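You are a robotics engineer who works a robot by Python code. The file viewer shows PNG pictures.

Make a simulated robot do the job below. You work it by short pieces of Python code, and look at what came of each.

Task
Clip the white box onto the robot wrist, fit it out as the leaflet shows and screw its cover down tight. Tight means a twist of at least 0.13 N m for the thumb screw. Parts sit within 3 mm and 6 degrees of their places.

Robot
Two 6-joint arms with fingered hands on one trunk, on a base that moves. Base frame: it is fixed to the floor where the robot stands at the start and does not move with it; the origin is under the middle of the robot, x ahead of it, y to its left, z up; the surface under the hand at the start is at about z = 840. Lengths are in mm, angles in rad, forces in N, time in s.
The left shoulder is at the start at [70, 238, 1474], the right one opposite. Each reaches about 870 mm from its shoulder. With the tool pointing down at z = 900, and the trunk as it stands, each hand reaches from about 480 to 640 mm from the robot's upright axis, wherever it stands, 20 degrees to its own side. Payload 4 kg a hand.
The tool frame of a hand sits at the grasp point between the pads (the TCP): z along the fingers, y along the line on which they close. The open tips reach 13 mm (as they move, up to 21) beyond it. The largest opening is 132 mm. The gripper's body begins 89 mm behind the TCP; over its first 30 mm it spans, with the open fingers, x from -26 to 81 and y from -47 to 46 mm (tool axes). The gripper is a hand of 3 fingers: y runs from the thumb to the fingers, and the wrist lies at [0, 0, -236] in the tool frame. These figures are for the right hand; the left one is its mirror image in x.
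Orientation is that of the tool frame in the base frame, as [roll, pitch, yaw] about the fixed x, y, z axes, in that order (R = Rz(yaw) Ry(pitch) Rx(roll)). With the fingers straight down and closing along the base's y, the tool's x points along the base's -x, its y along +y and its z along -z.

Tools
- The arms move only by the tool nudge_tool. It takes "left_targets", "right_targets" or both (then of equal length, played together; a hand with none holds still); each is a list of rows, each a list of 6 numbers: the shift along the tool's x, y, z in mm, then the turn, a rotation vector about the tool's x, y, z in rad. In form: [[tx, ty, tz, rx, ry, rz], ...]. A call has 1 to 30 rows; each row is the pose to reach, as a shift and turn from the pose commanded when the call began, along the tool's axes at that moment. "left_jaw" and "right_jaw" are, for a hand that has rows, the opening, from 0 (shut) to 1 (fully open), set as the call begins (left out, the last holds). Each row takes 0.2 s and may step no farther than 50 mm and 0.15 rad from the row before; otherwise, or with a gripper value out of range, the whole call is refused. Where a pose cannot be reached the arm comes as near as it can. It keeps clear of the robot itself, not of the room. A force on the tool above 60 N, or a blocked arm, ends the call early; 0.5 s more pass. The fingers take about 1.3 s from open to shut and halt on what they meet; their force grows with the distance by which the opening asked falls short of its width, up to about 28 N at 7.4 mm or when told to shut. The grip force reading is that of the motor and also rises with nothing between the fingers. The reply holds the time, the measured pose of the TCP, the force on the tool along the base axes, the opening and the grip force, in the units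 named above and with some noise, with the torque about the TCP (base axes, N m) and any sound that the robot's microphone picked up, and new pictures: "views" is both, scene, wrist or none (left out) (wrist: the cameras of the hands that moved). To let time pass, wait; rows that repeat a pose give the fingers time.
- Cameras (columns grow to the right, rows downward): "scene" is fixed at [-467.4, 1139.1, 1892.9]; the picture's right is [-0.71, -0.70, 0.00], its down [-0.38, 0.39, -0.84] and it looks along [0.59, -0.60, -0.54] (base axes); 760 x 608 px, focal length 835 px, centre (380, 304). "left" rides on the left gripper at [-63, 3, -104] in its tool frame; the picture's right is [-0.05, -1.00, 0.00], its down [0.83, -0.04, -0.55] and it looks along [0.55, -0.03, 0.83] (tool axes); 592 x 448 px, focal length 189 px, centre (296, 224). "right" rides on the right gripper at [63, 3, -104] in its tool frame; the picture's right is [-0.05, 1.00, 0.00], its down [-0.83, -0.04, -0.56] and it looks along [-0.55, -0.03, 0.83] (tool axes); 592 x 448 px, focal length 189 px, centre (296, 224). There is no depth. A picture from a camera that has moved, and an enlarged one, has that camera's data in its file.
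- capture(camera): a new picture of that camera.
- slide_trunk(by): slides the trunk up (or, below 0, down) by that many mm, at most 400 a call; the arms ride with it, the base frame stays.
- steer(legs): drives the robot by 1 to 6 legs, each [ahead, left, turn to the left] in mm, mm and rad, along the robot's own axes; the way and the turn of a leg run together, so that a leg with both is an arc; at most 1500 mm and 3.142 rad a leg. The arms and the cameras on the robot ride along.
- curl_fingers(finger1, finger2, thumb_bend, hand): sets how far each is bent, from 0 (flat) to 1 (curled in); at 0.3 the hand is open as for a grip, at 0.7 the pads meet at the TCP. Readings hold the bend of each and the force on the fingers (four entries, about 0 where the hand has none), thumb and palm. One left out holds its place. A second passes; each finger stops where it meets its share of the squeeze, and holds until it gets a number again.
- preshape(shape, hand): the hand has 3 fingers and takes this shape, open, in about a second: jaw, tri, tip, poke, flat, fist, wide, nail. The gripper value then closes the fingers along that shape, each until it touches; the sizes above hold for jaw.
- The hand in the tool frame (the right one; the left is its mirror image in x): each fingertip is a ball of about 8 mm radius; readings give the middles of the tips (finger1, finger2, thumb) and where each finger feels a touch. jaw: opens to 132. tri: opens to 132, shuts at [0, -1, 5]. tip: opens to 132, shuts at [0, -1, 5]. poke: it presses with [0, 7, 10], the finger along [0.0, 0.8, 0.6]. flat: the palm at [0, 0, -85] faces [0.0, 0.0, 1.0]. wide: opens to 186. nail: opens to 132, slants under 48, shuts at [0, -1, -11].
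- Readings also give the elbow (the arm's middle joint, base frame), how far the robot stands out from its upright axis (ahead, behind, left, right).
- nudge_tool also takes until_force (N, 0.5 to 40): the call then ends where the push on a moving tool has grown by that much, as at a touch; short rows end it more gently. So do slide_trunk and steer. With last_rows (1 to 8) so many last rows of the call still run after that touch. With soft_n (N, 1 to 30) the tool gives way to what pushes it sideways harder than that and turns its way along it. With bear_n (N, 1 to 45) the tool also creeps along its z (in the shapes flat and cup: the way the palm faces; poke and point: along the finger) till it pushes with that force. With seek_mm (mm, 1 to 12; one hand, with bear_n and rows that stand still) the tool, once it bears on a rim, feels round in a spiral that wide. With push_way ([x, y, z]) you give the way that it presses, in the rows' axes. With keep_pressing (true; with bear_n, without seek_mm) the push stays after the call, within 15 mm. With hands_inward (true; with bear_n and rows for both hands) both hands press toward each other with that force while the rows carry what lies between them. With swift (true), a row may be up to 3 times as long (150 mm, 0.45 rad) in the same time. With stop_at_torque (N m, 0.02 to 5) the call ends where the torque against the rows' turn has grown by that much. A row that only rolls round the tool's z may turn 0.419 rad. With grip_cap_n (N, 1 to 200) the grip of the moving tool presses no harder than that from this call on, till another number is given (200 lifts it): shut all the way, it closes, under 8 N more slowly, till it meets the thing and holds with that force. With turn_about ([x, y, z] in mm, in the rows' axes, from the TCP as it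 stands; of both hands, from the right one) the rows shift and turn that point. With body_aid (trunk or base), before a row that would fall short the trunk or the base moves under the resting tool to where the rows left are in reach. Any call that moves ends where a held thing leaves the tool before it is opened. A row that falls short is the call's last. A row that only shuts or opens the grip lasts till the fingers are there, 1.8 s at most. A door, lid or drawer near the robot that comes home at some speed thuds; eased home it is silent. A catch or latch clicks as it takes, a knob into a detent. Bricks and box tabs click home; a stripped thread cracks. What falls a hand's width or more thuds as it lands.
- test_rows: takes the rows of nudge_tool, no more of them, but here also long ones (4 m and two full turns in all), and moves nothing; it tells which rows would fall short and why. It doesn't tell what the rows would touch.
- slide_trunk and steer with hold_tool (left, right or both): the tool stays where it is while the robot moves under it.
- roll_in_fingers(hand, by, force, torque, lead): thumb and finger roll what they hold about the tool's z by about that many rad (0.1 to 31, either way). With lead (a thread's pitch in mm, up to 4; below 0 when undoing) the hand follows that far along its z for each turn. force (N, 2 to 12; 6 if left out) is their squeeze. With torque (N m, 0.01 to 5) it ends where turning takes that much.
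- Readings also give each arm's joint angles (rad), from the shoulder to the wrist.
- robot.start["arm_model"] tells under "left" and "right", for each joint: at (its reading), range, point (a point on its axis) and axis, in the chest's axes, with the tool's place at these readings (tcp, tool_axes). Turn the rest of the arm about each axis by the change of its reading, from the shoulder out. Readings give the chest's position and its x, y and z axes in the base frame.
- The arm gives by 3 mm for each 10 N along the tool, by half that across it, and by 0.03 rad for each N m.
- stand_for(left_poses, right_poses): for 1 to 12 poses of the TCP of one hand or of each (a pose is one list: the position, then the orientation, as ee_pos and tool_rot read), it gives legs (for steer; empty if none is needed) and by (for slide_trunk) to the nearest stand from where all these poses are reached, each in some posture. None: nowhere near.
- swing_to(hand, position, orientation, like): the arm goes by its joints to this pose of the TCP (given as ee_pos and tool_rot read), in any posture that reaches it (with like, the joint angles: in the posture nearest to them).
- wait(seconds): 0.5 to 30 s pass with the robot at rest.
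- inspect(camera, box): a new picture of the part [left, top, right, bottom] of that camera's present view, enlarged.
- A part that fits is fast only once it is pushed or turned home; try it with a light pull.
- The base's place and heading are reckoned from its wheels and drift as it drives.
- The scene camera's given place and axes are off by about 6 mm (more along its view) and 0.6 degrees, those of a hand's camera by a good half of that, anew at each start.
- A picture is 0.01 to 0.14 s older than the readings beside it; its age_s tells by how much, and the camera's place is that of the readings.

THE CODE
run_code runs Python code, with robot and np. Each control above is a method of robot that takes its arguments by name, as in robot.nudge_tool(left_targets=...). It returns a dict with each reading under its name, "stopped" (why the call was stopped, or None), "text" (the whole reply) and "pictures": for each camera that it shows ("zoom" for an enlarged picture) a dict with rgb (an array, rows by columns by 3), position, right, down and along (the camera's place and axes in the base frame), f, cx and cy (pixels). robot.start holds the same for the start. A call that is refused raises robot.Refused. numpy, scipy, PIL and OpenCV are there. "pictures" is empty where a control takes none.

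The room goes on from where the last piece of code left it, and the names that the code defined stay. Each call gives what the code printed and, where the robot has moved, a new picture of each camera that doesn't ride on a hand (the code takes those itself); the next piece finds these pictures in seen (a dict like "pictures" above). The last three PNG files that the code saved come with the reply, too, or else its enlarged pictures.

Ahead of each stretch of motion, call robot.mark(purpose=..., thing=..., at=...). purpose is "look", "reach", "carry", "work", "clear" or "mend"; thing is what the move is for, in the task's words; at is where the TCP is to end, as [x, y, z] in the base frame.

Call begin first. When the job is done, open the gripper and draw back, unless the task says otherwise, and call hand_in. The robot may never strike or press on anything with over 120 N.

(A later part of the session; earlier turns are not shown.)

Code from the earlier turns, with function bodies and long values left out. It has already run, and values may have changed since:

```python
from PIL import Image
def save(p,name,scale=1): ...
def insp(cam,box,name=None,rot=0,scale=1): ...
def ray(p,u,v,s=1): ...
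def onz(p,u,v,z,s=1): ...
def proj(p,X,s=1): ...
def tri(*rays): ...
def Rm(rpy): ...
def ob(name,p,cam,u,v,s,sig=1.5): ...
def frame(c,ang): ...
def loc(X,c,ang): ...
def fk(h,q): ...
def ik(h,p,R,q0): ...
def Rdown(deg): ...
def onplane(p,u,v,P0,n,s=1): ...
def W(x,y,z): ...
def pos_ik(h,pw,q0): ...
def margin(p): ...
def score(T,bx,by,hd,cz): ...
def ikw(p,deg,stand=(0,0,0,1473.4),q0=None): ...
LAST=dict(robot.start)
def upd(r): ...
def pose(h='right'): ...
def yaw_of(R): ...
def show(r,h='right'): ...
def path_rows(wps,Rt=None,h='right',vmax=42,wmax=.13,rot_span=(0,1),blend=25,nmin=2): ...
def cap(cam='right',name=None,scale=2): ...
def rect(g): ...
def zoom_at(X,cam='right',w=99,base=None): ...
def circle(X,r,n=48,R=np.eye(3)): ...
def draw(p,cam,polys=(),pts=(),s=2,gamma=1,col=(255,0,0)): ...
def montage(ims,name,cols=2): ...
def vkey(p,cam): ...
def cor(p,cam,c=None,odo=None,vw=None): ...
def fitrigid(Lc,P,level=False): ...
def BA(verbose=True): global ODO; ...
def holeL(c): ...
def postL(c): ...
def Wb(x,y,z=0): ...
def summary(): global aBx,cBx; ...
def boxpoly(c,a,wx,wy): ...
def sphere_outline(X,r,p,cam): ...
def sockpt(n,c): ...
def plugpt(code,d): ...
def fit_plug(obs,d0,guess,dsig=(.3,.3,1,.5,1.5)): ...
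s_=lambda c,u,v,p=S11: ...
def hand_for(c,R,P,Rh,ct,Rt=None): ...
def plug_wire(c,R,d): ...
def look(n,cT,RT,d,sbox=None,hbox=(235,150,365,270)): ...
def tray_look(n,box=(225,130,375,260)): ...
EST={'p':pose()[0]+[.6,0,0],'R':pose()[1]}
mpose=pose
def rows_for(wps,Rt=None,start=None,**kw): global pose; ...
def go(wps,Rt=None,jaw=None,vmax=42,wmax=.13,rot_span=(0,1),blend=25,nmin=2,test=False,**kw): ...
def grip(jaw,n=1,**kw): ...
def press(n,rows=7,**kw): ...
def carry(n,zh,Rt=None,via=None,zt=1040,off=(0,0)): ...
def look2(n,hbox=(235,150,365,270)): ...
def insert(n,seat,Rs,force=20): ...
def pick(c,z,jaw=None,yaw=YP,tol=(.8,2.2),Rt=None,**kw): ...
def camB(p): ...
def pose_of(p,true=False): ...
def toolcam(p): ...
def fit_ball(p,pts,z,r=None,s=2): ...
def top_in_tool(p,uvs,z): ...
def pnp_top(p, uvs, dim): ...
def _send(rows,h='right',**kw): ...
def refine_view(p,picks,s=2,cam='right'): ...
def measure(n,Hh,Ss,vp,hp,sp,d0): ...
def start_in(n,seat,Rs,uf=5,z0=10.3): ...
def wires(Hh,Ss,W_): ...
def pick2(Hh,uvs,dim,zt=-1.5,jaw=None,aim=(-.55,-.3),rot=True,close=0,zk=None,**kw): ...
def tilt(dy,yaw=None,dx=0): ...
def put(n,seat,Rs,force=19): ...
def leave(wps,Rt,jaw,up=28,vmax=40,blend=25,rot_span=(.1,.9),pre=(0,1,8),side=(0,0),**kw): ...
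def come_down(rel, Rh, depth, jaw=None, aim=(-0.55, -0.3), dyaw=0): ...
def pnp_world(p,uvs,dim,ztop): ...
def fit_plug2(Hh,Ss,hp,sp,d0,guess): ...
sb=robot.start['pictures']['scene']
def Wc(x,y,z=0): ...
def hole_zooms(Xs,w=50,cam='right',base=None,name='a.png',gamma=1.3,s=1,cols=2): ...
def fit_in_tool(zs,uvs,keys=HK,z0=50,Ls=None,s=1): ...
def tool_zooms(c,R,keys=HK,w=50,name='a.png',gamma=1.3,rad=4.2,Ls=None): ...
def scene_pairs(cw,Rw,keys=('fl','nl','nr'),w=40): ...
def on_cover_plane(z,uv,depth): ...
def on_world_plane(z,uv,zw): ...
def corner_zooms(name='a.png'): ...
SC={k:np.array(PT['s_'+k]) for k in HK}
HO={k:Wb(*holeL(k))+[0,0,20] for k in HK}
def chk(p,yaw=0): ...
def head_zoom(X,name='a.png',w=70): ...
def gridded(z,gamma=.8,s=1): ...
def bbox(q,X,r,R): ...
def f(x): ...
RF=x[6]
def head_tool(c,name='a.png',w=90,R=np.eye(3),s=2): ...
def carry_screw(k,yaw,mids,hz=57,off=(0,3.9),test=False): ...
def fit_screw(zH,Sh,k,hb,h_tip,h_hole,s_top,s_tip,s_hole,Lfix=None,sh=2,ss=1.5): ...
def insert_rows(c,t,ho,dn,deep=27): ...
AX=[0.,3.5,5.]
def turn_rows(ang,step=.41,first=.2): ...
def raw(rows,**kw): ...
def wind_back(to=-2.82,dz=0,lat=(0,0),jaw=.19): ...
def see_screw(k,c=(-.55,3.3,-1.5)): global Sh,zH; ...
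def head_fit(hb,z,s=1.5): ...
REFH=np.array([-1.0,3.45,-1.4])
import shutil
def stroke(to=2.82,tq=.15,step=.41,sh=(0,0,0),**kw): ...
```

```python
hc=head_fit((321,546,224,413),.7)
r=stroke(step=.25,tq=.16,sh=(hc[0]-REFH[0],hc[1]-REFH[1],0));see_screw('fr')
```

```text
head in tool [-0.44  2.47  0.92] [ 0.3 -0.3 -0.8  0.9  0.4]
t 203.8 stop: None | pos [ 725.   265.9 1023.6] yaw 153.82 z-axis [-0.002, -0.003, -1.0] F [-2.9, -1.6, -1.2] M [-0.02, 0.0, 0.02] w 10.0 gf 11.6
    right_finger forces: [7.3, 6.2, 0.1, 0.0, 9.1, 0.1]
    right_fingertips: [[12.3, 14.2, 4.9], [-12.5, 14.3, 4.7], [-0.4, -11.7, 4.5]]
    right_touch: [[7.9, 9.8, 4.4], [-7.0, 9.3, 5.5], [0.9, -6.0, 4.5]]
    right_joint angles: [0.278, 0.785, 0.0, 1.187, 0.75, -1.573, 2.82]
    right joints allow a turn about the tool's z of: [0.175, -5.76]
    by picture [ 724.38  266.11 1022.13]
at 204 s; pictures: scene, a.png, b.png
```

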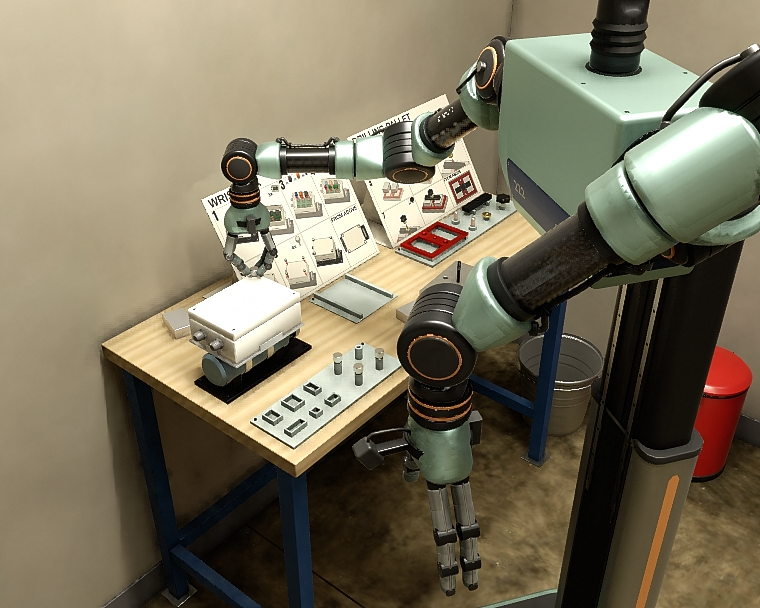

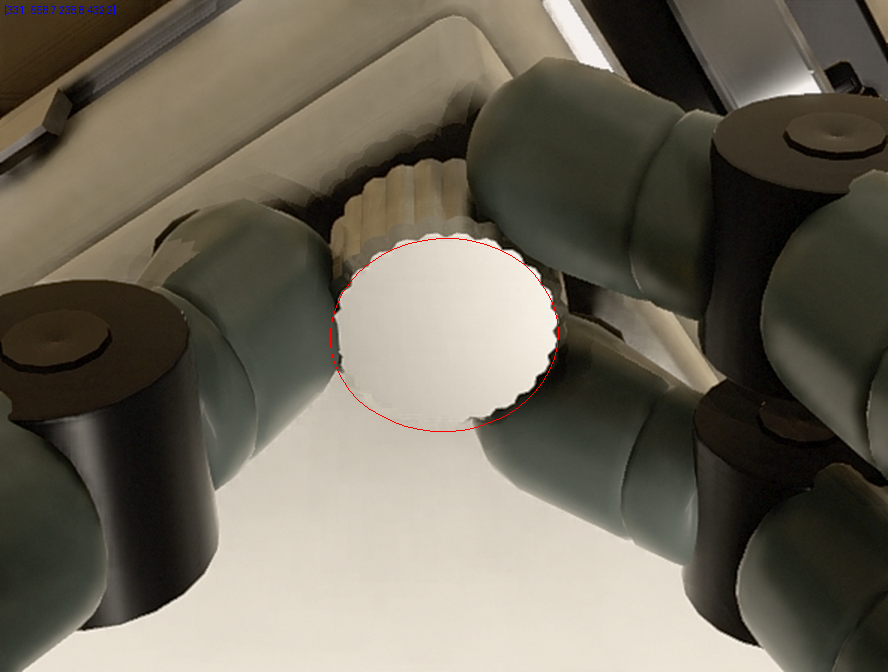

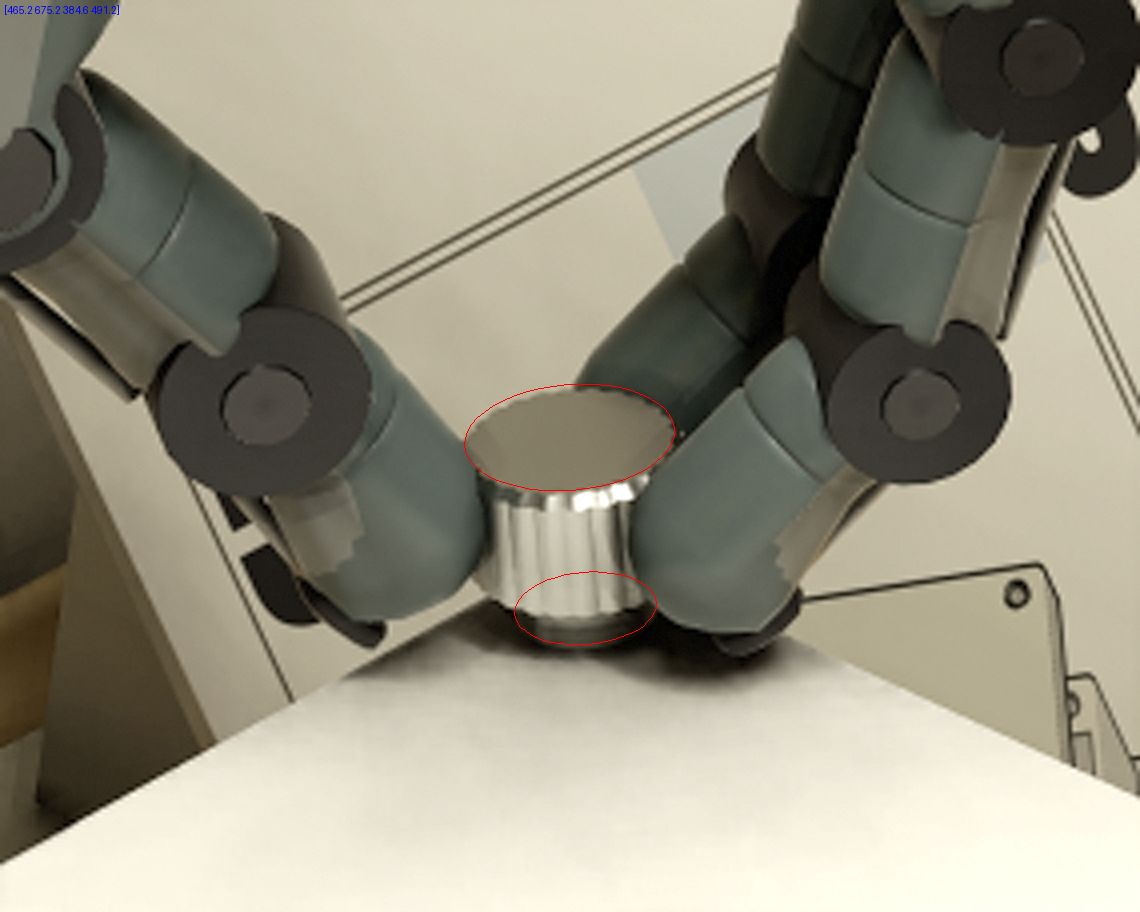

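```python
r=wind_back(dz=-.2);see_screw('fr');shutil.copy('a.png','c.png')
r=stroke(step=.3,tq=.16);see_screw('fr')
```

```text
t 207.3 stop: None | pos [ 725.3  264.8 1023.7] yaw 117.26 z-axis [0.003, 0.002, -1.0] F [-0.1, -0.3, -1.3] M [-0.02, 0.0, -0.05] w 25.0 gf 0.0
    right_finger forces: [0.0, 0.0, 0.0, 0.1, 0.0, 0.1]
    right_fingertips: [[11.8, 20.5, 5.3], [-12.2, 21.6, 5.0], [0.3, -21.8, 3.7]]
    right_joint angles: [0.269, 0.792, 0.0, 1.194, 0.754, -1.562, -2.824]
    right joints allow a turn about the tool's z of: [5.76, -0.175]
    by picture [ 724.28  264.96 1021.55]
t 213.6 stop: stopped in row 20 (right hand): the torque grew by the amount asked; the commanded pose is now the measured one | pos [ 722.9  267.4 1024. ] yaw -142.53 z-axis [0.006, 0.002, -1.0] F [0.4, 2.2, -0.3] M [0.02, -0.01, 0.0] w 9.9 gf 12.0
    right_finger forces: [3.2, 11.4, 0.1, 0.0, 9.6, 0.0]
    right_fingertips: [[11.9, 8.8, 4.8], [-11.9, 15.8, 4.5], [-0.2, -11.1, 3.2]]
    right_touch: [[6.5, 7.9, 5.0], [-7.7, 12.0, 5.3], [-1.4, -5.0, 2.2]]
    right_joint angles: [0.26, 0.789, 0.0, 1.215, 0.752, -1.567, 1.724]
    right joints allow a turn about the tool's z of: [1.222, -4.712]
    stopped in row 20 (right hand): the torque grew by the amount asked; the commanded pose is now the measured one
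    by picture [ 721.93  268.08 1023.02]
at 214 s; pictures: scene, c.png, a.png, b.png
```

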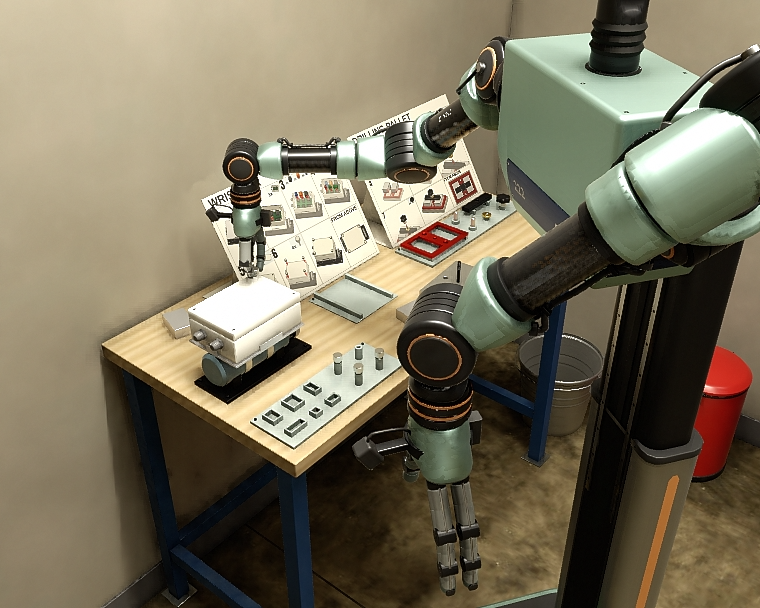

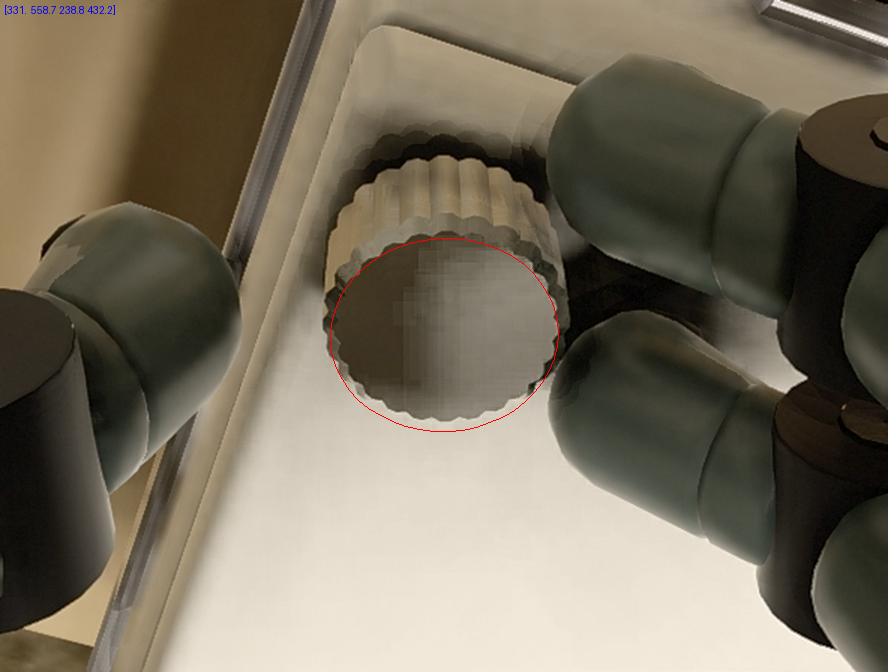

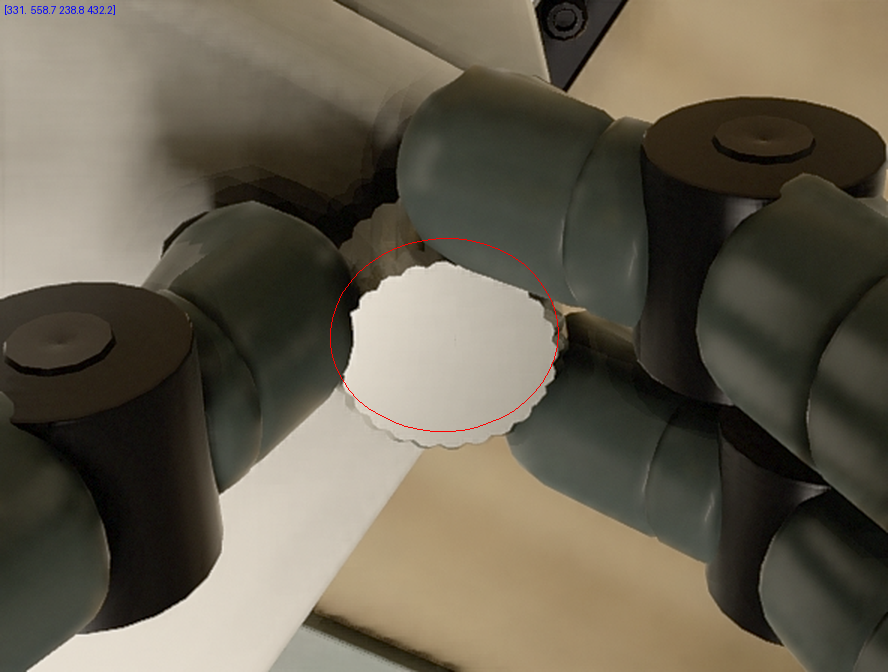

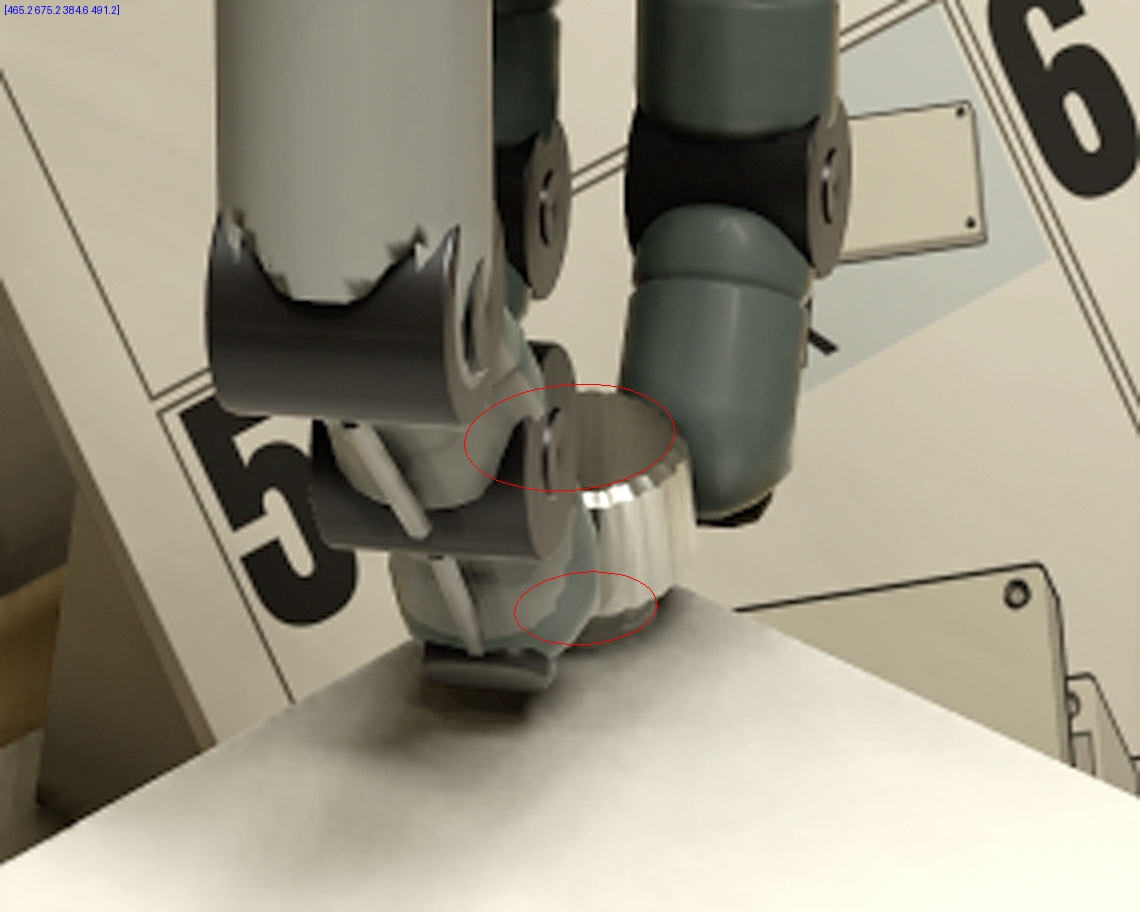

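```python
hc=head_fit((338,562,263,448),2.3)
def wind_back2(ang,sh,jaw=.19):
    rows=turn_rows(-abs(ang),first=.04)
    rows=[np.r_[np.array(sh)*min(1,(i+1)/2),x[3:]] for i,x in enumerate([[0,0,0,0,0,-.01],rows[0]]+rows[1:])]
    return raw(rows,turn_about=AX,right_jaw=jaw)
robot.mark(purpose='work',thing='thumb screw',at=[round(float(v)) for v in HO['fr']+[0,0,15]])
r=wind_back2(1.2,hc-[-1.0,3.45,-1.0],jaw=.21);see_screw('fr')
print(robot.capture(camera='right').keys())
```

```text
head in tool [-4.29  3.66  1.47] [ 1.5 -1.5  0.  -0.2 -1.4]
t 215.1 stop: None | pos [ 718.   261.9 1021.7] yaw -73.54 z-axis [0.005, 0.003, -1.0] F [-0.8, -0.5, 0.9] M [-0.01, -0.01, 0.02] w 27.6 gf 0.1
    right_finger forces: [0.0, 0.1, 0.0, 0.0, 0.0, 0.0]
    right_fingertips: [[11.8, 22.2, 6.6], [-11.4, 21.9, 4.9], [-0.1, -23.3, 4.1]]
    right_joint angles: [0.227, 0.803, 0.0, 1.241, 0.775, -1.557, 0.536]
    right joints allow a turn about the tool's z of: [2.443, -3.491]
    by picture [ 718.46  262.45 1019.89]
dict_keys(['stopped', 'text', 'taken', 'pictures'])
at 215 s; pictures: scene, a.png, b.png
```

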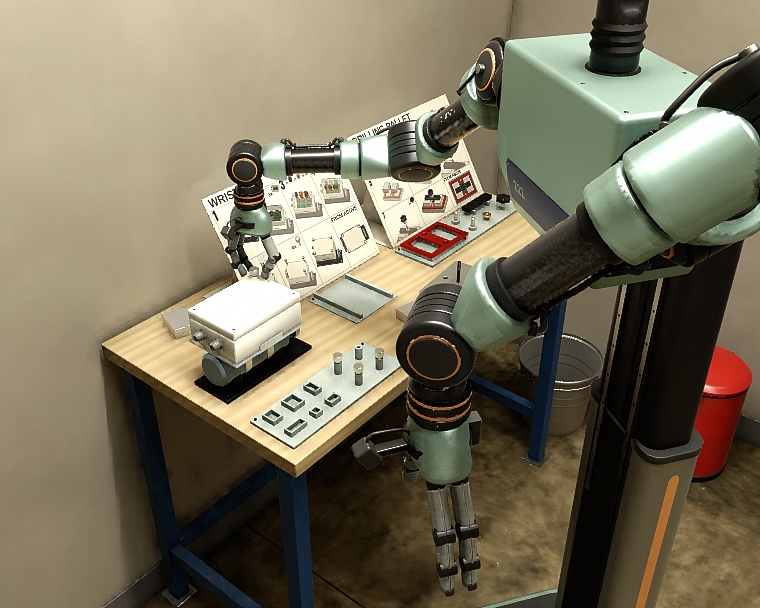

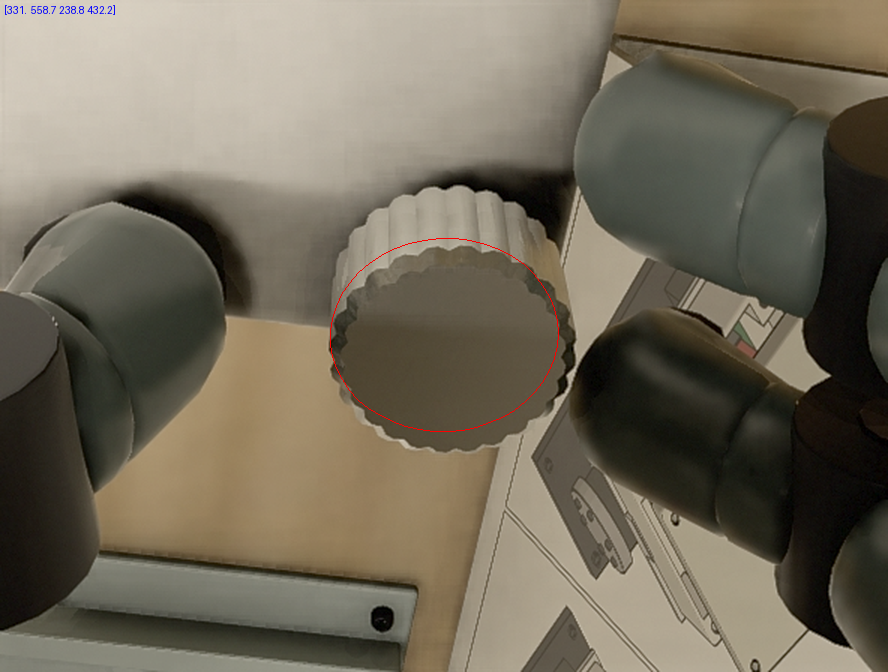

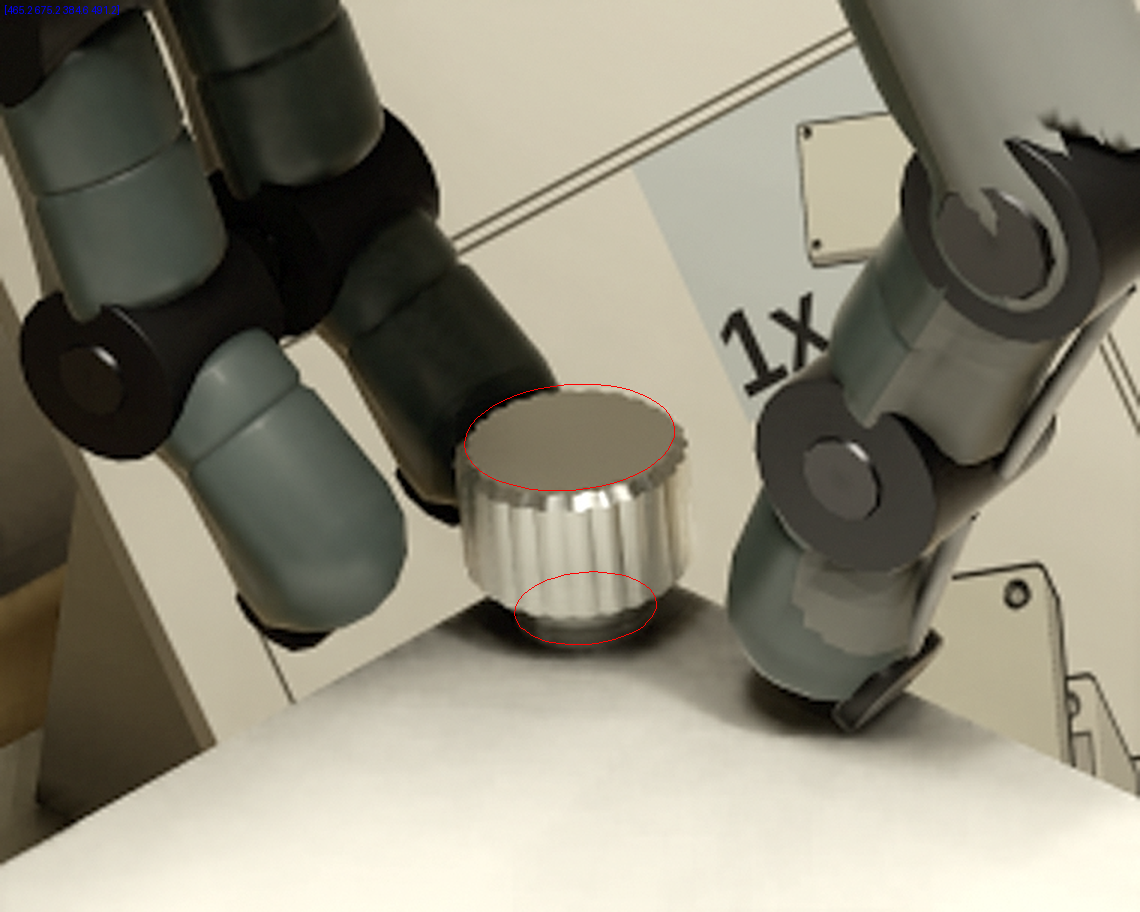

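```python
hc=head_fit((340,566,265,452),-.5)
def tq_now(r=None):
    r=r or LAST;F=np.array(r.get('right_mean force') or r['right_wrist_force']) if 'mean force' in r.get('text','') else np.array(r['right_wrist_force'])
    R=Rm(r['right_tool_rot']);M=np.array(r['right_moment']);rr=R@np.array(AX)*1e-3
    Ms=(M-np.cross(rr,F))[2];print('   torque on screw (cw +): %.3f   raw Mz %.3f  F tool'%(Ms,M[2]),np.round(F@R,1),'j7',r['right_joint angles'][6]);return Ms
sh=hc-[-1.0,3.45,-1.0]
r=raw([np.r_[sh,0,0,0]],right_jaw=.19)
see_screw('fr')
```

```text
head in tool [-3.2   3.87 -0.73] [ 0.7 -0.7 -0.4  0.4 -0.4]
t 215.7 stop: None | pos [ 719.4  259.6 1020.4] yaw -73.83 z-axis [0.006, 0.005, -1.0] F [-1.1, -0.2, 0.4] M [0.04, 0.01, 0.0] w 25.5 gf 0.1
    right_finger forces: [0.0, 0.0, 0.1, 0.1, 0.0, 0.0]
    right_fingertips: [[11.9, 20.3, 5.3], [-12.4, 20.0, 4.6], [-0.1, -19.9, 3.8]]
    right_joint angles: [0.222, 0.81, 0.0, 1.239, 0.782, -1.552, 0.536]
    right joints allow a turn about the tool's z of: [2.443, -3.491]
    by picture [ 718.9   259.28 1020.23]
at 216 s; pictures: scene, a.png, b.png
```

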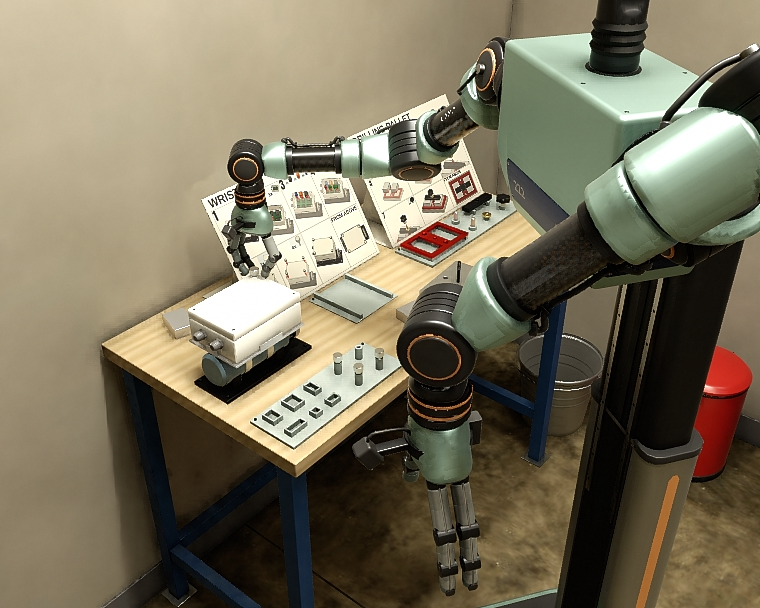

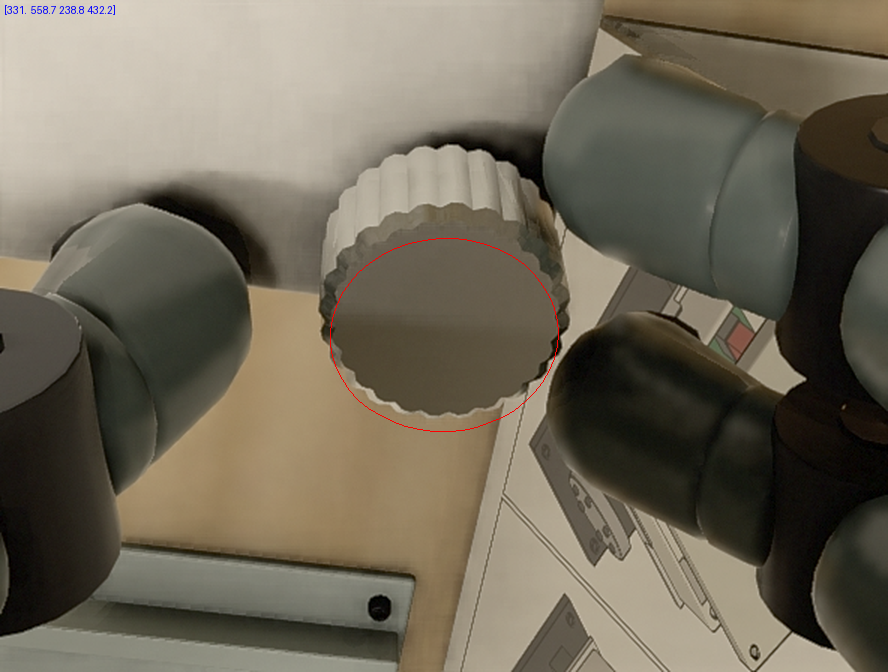

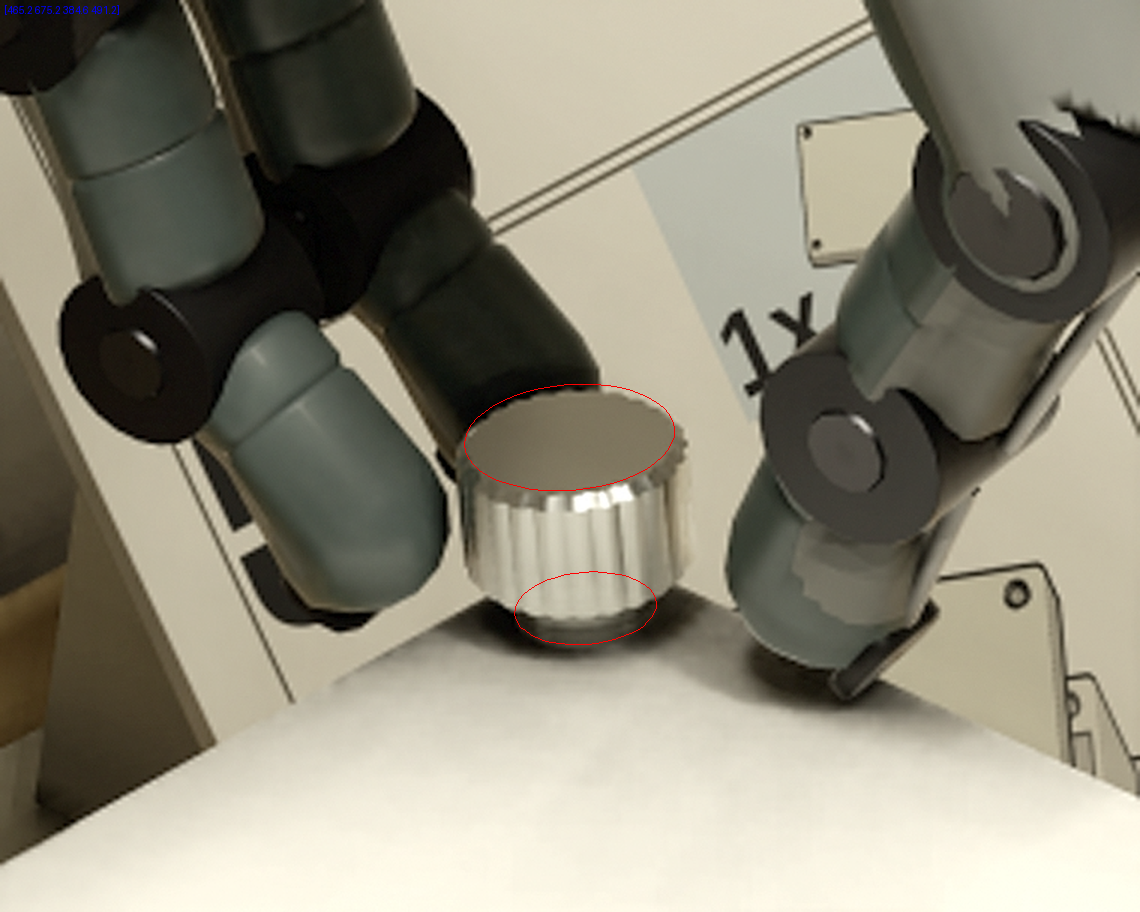

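```python
rows=[[0,0,0,0,0,a] for a in (.002,.005,.04,.08,.12,.15,.15,.15)]
r=raw(rows,turn_about=AX,right_jaw=0.,grip_cap_n=24);tq_now();see_screw('fr')
```

```text
t 217.6 stop: None | pos [ 718.1  257.2 1018.5] yaw -82.54 z-axis [0.007, 0.003, -1.0] F [-0.9, -3.8, 0.6] M [0.01, -0.05, 0.06] w 9.4 gf 24.8
    right_mean force: [-1.35, -3.61, 0.21]
    right_finger forces: [16.8, 10.7, 0.1, 0.0, 19.3, 0.1]
    right_fingertips: [[12.2, 16.2, 5.3], [-11.9, 3.3, 3.4], [0.1, -10.2, 3.2]]
    right_touch: [[10.1, 12.2, 4.7], [-6.1, 5.9, 1.2], [1.9, -5.9, 2.7]]
    right_joint angles: [0.22, 0.808, 0.0, 1.241, 0.778, -1.55, 0.689]
    right joints allow a turn about the tool's z of: [2.269, -3.665]
    by picture [ 718.91  258.09 1020.13]
   torque on screw (cw +): 0.072   raw Mz 0.060  F tool [-3.4 -1.8 -0.2] j7 0.689
at 218 s; pictures: scene, a.png, b.png
```

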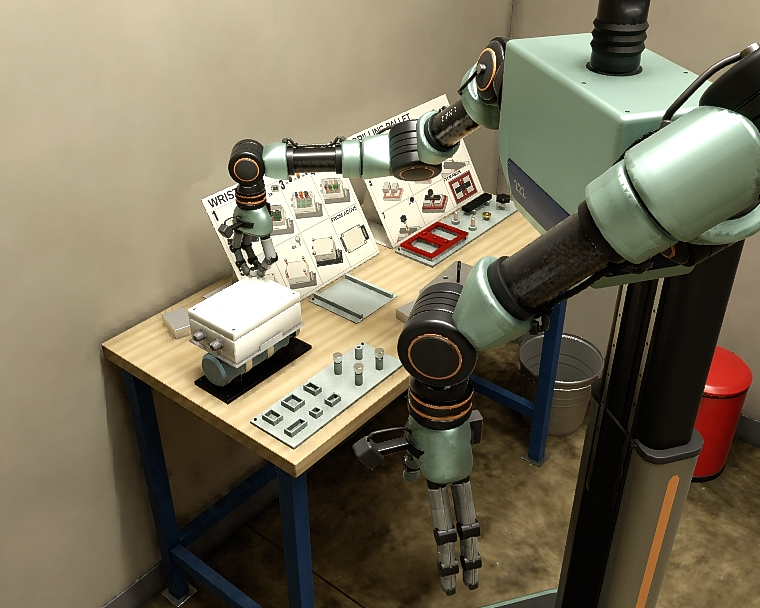

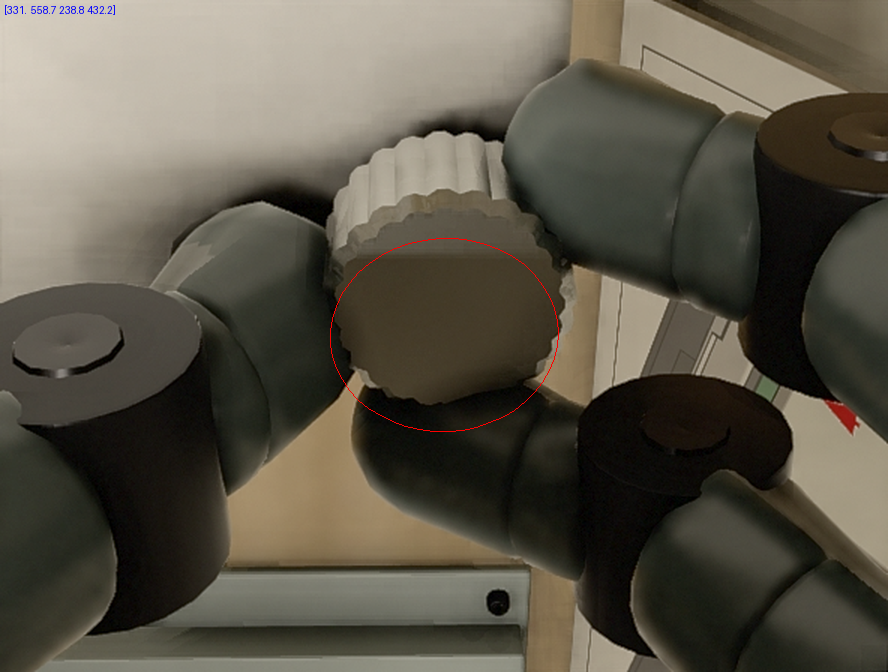

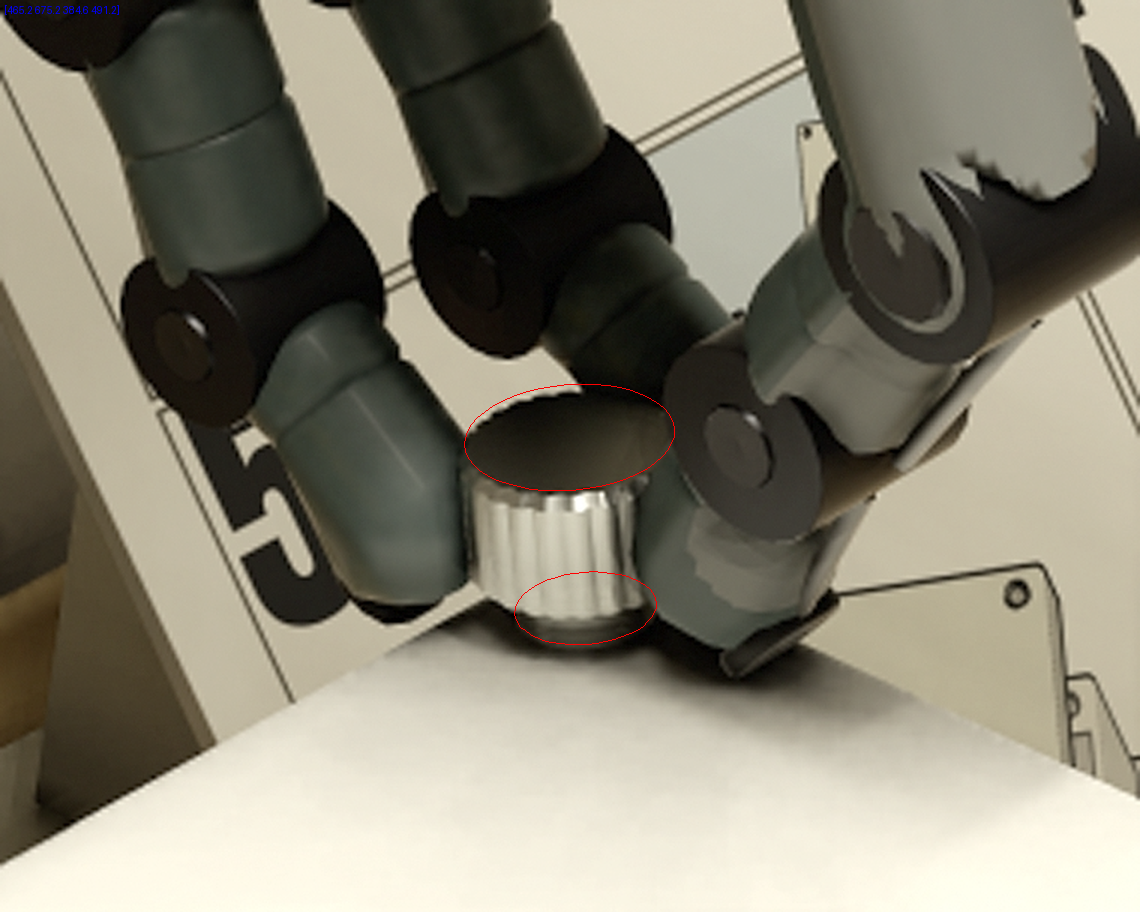

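```python
AX0=list(AX);AX=[2.6,3.8,5.]
def knurl(k,name=None):
    z=zoom_at(HO[k]+[0,0,10],'scene',w=20,base=sb);return gridded(z,.9,.75)
K=[knurl('fr')]
def tstep(a,n=2):
    rows=[[0,0,0,0,0,a*(i+1)/n] for i in range(n)]+[[0,0,0,0,0,a]]*2
    r=upd(robot.nudge_tool(right_targets=rows,turn_about=AX));m=tq_now(r);print('     ',r['right_fingertips'],r['right_finger forces'],r.get('heard') if 'heard' in r['text'] else '');return m
tstep(.15);K.append(knurl('fr'));montage(K,'a.png')
```

```text
torque on screw (cw +): 0.168   raw Mz 0.160  F tool [-2.9 -1.3 -0.2] j7 0.834
      [[11.5, 16.7, 4.4], [-11.9, 3.3, 3.4], [0.1, -10.2, 3.2]] [21.0, 11.9, 0.0, 0.1, 20.0, 0.1]
at 219 s; pictures: scene, a.png
```

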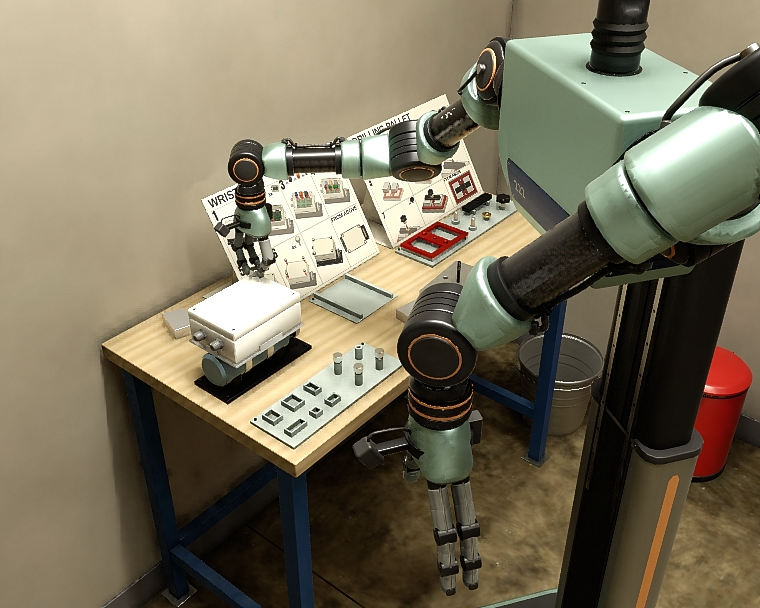

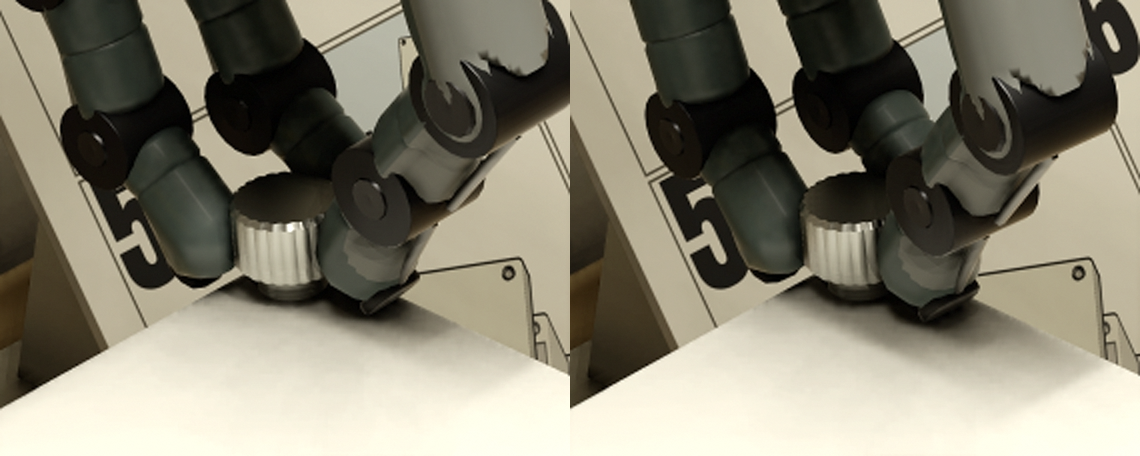

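```python
zk=[insp('right',[270,180,340,233])]
tstep(.07,1);K.append(knurl('fr'));zk.append(insp('right',[270,180,340,233]))
montage([k.crop((200,150,380,320)).resize((540,510),Image.LANCZOS) for k in K],'a.png',cols=3)
montage([gridded(z,.7) for z in zk],'b.png')
```

```text
torque on screw (cw +): 0.186   raw Mz 0.180  F tool [-2.6 -1.5 -0.1] j7 0.911
      [[11.5, 16.7, 4.4], [-12.1, 5.5, 3.5], [0.1, -10.2, 3.2]] [21.9, 12.4, 0.1, 0.1, 20.0, 0.0]
at 219 s; pictures: scene, a.png, b.png
```

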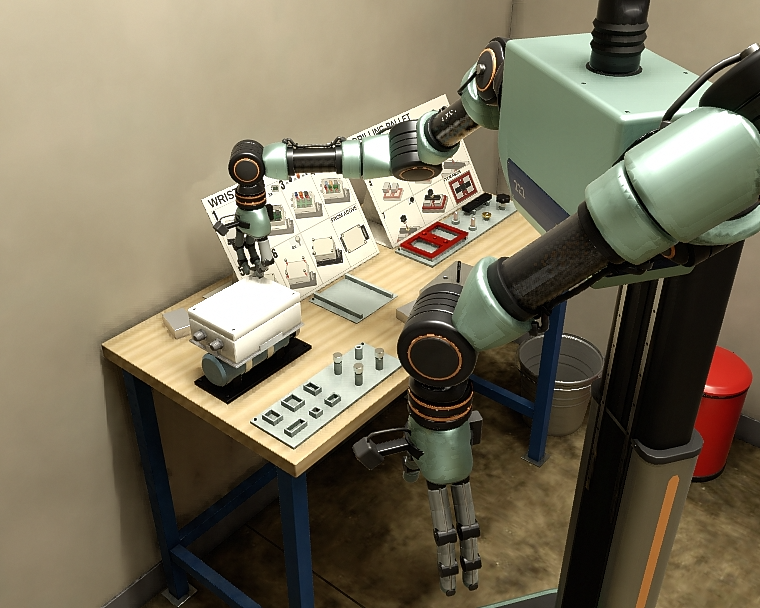

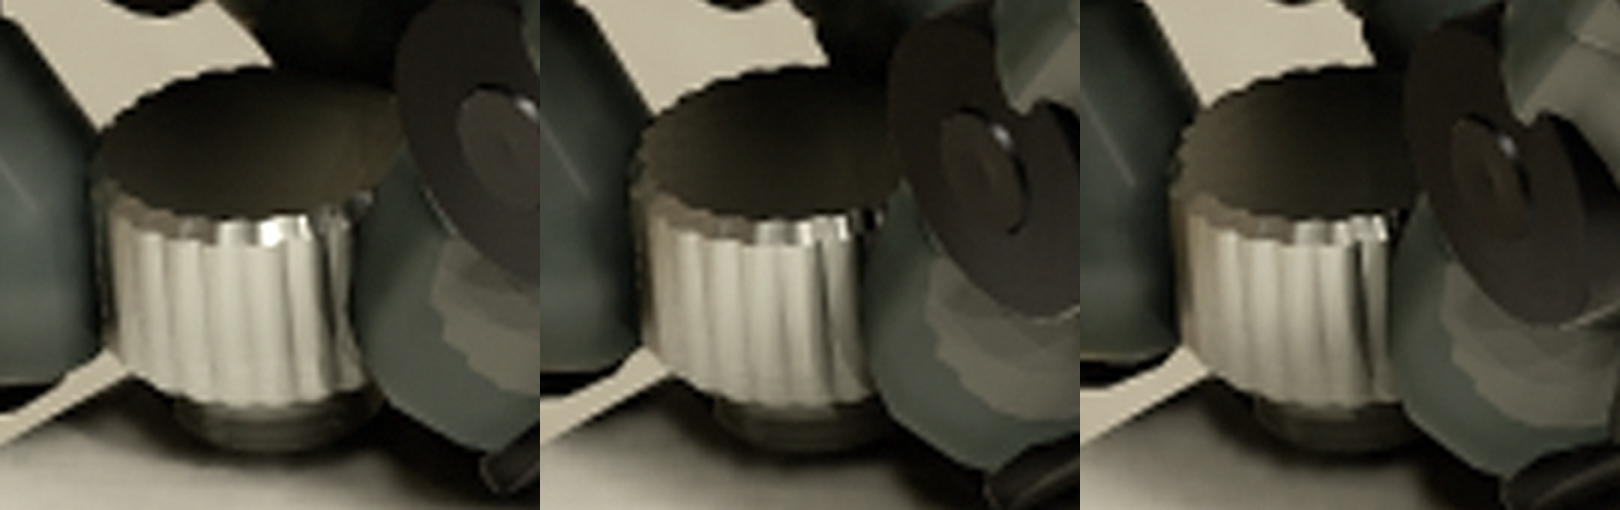

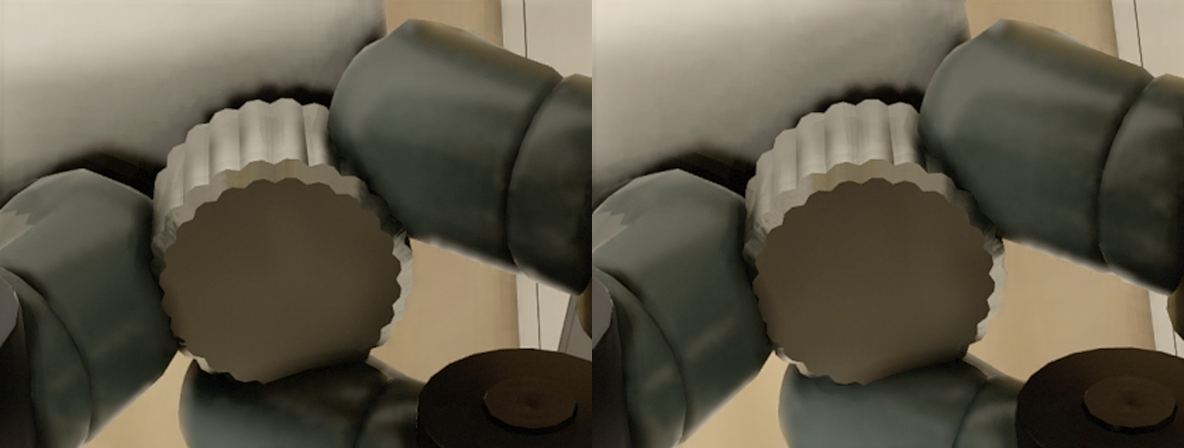

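```python
AX=list(AX0)
def hover_screw(s,yaw,h=24):
    Rt=Rdown(yaw);return SC[s]+Rt@np.array([-2.4+1.0,-3.6,0])+[0,0,h],Rt
def leave_screw(wps,Rt,jaw=.27,test=False):
    p=(mpose()[0]+pose_of(cap())[0])/2
    rows=[np.r_[(p+[0,0,z]-EST['p'])@EST['R'],0,0,0] for z in (0.5,7)]
    rows+=rows_for([p+[0,0,27]]+[np.array(w,float) for w in wps],Rt,start=p+[0,0,7],vmax=38,wmax=.145,blend=25,rot_span=(0.04,1))
    t=robot.test_rows(right_targets=[list(map(float,x)) for x in rows])['text'].split('\n')[0];print(len(rows),t)
    print(np.round([EST['p']+EST['R']@np.array(x[:3]) for x in rows],0).tolist())
    if test or 'every row' not in t: return
    return _send(rows,right_jaw=float(jaw),grip_cap_n=12)
pm,Rm_=mpose();EST['R']=Rm_;F=np.array(LAST['right_wrist_force']);EST['p']=(pm+pose_of(cap())[0])/2-.15*F*[1,1,0]
hs,Rt=hover_screw('fl',8)
leave_screw([[565,232,1040],[520,227,968],hs],Rt,test=True)
```

```text
18 every row is in reach
[[717.0, 259.0, 1020.0], [717.0, 259.0, 1027.0], [717.0, 259.0, 1031.0], [715.0, 259.0, 1044.0], [694.0, 255.0, 1046.0], [672.0, 251.0, 1045.0], [650.0, 247.0, 1044.0], [628.0, 243.0, 1043.0], [606.0, 239.0, 1042.0], [584.0, 235.0, 1041.0], [564.0, 232.0, 1032.0], [549.0, 230.0, 1015.0], [538.0, 229.0, 996.0], [527.0, 228.0, 977.0], [520.0, 227.0, 955.0], [517.0, 226.0, 934.0], [516.0, 226.0, 921.0], [515.0, 226.0, 916.0]]
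at 219 s; pictures: scene
```

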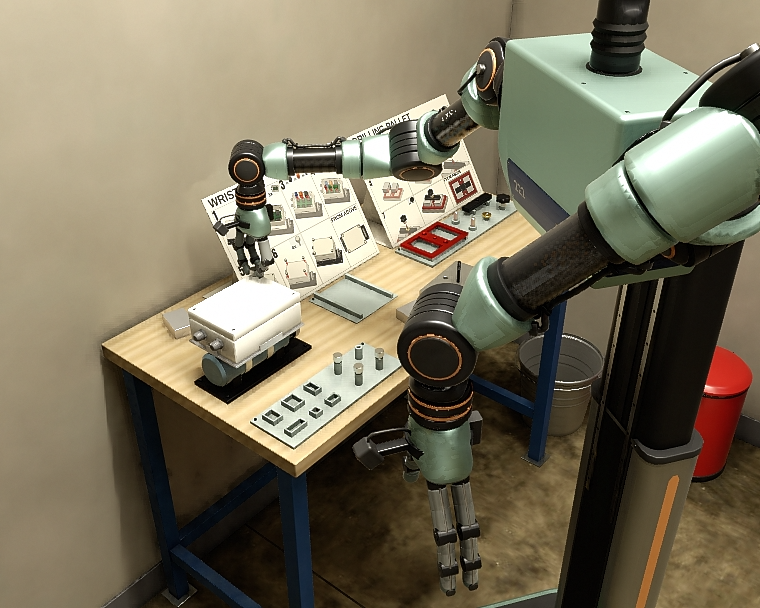

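```python
robot.mark(purpose='reach',thing='thumb screw',at=[515,226,891])
r=leave_screw([[565,232,1040],[520,227,968],hs],Rt)
def look_heads(keys):
    base=cap('right');Rh=pose_of(base)[1]
    Z={k:zoom_at(SC[k]-2.4*Rh[:,0],'right',w=70,base=base) for k in keys}
    montage([gridded(Z[k]) for k in keys],'a.png');return Z
ZS=look_heads(('fl','nl','nr'))
Sh=zoom_at(HO['fr']+[0,0,14],'scene',w=40,base=sb);draw(Sh,'scene',[circle(HO['fr']+[0,0,17],RF),circle(HO['fr'],6)],s=1.5,gamma=.8).save('b.png')
```

```text
18 every row is in reach
[[717.0, 259.0, 1020.0], [717.0, 259.0, 1027.0], [717.0, 259.0, 1031.0], [715.0, 259.0, 1044.0], [694.0, 255.0, 1046.0], [672.0, 251.0, 1045.0], [650.0, 247.0, 1044.0], [628.0, 243.0, 1043.0], [606.0, 239.0, 1042.0], [584.0, 235.0, 1041.0], [564.0, 232.0, 1032.0], [549.0, 230.0, 1015.0], [538.0, 229.0, 996.0], [527.0, 228.0, 977.0], [520.0, 227.0, 955.0], [517.0, 226.0, 934.0], [516.0, 226.0, 921.0], [515.0, 226.0, 916.0]]
t 224.1 stop: None | pos [514.7 226.5 918.8] yaw 8.34 z-axis [-0.0, 0.001, -1.0] F [0.1, 0.5, -0.1] M [0.01, -0.01, -0.01] w 36.0 gf 0.0
    right_finger forces: [0.0, 0.0, 0.1, 0.1, 0.1, 0.0]
    right_fingertips: [[12.0, 26.2, 5.3], [-12.5, 26.1, 4.6], [-0.4, -27.0, 3.5]]
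    right_joint angles: [-0.316, 0.607, 0.0, 1.751, 0.583, -1.4, -0.553]
    right joints allow a turn about the tool's z of: [3.491, -2.443]
    by picture [515.84 228.28 919.05] EST [515.32 226.71 917.89]
at 224 s; pictures: scene, a.png, b.png
```

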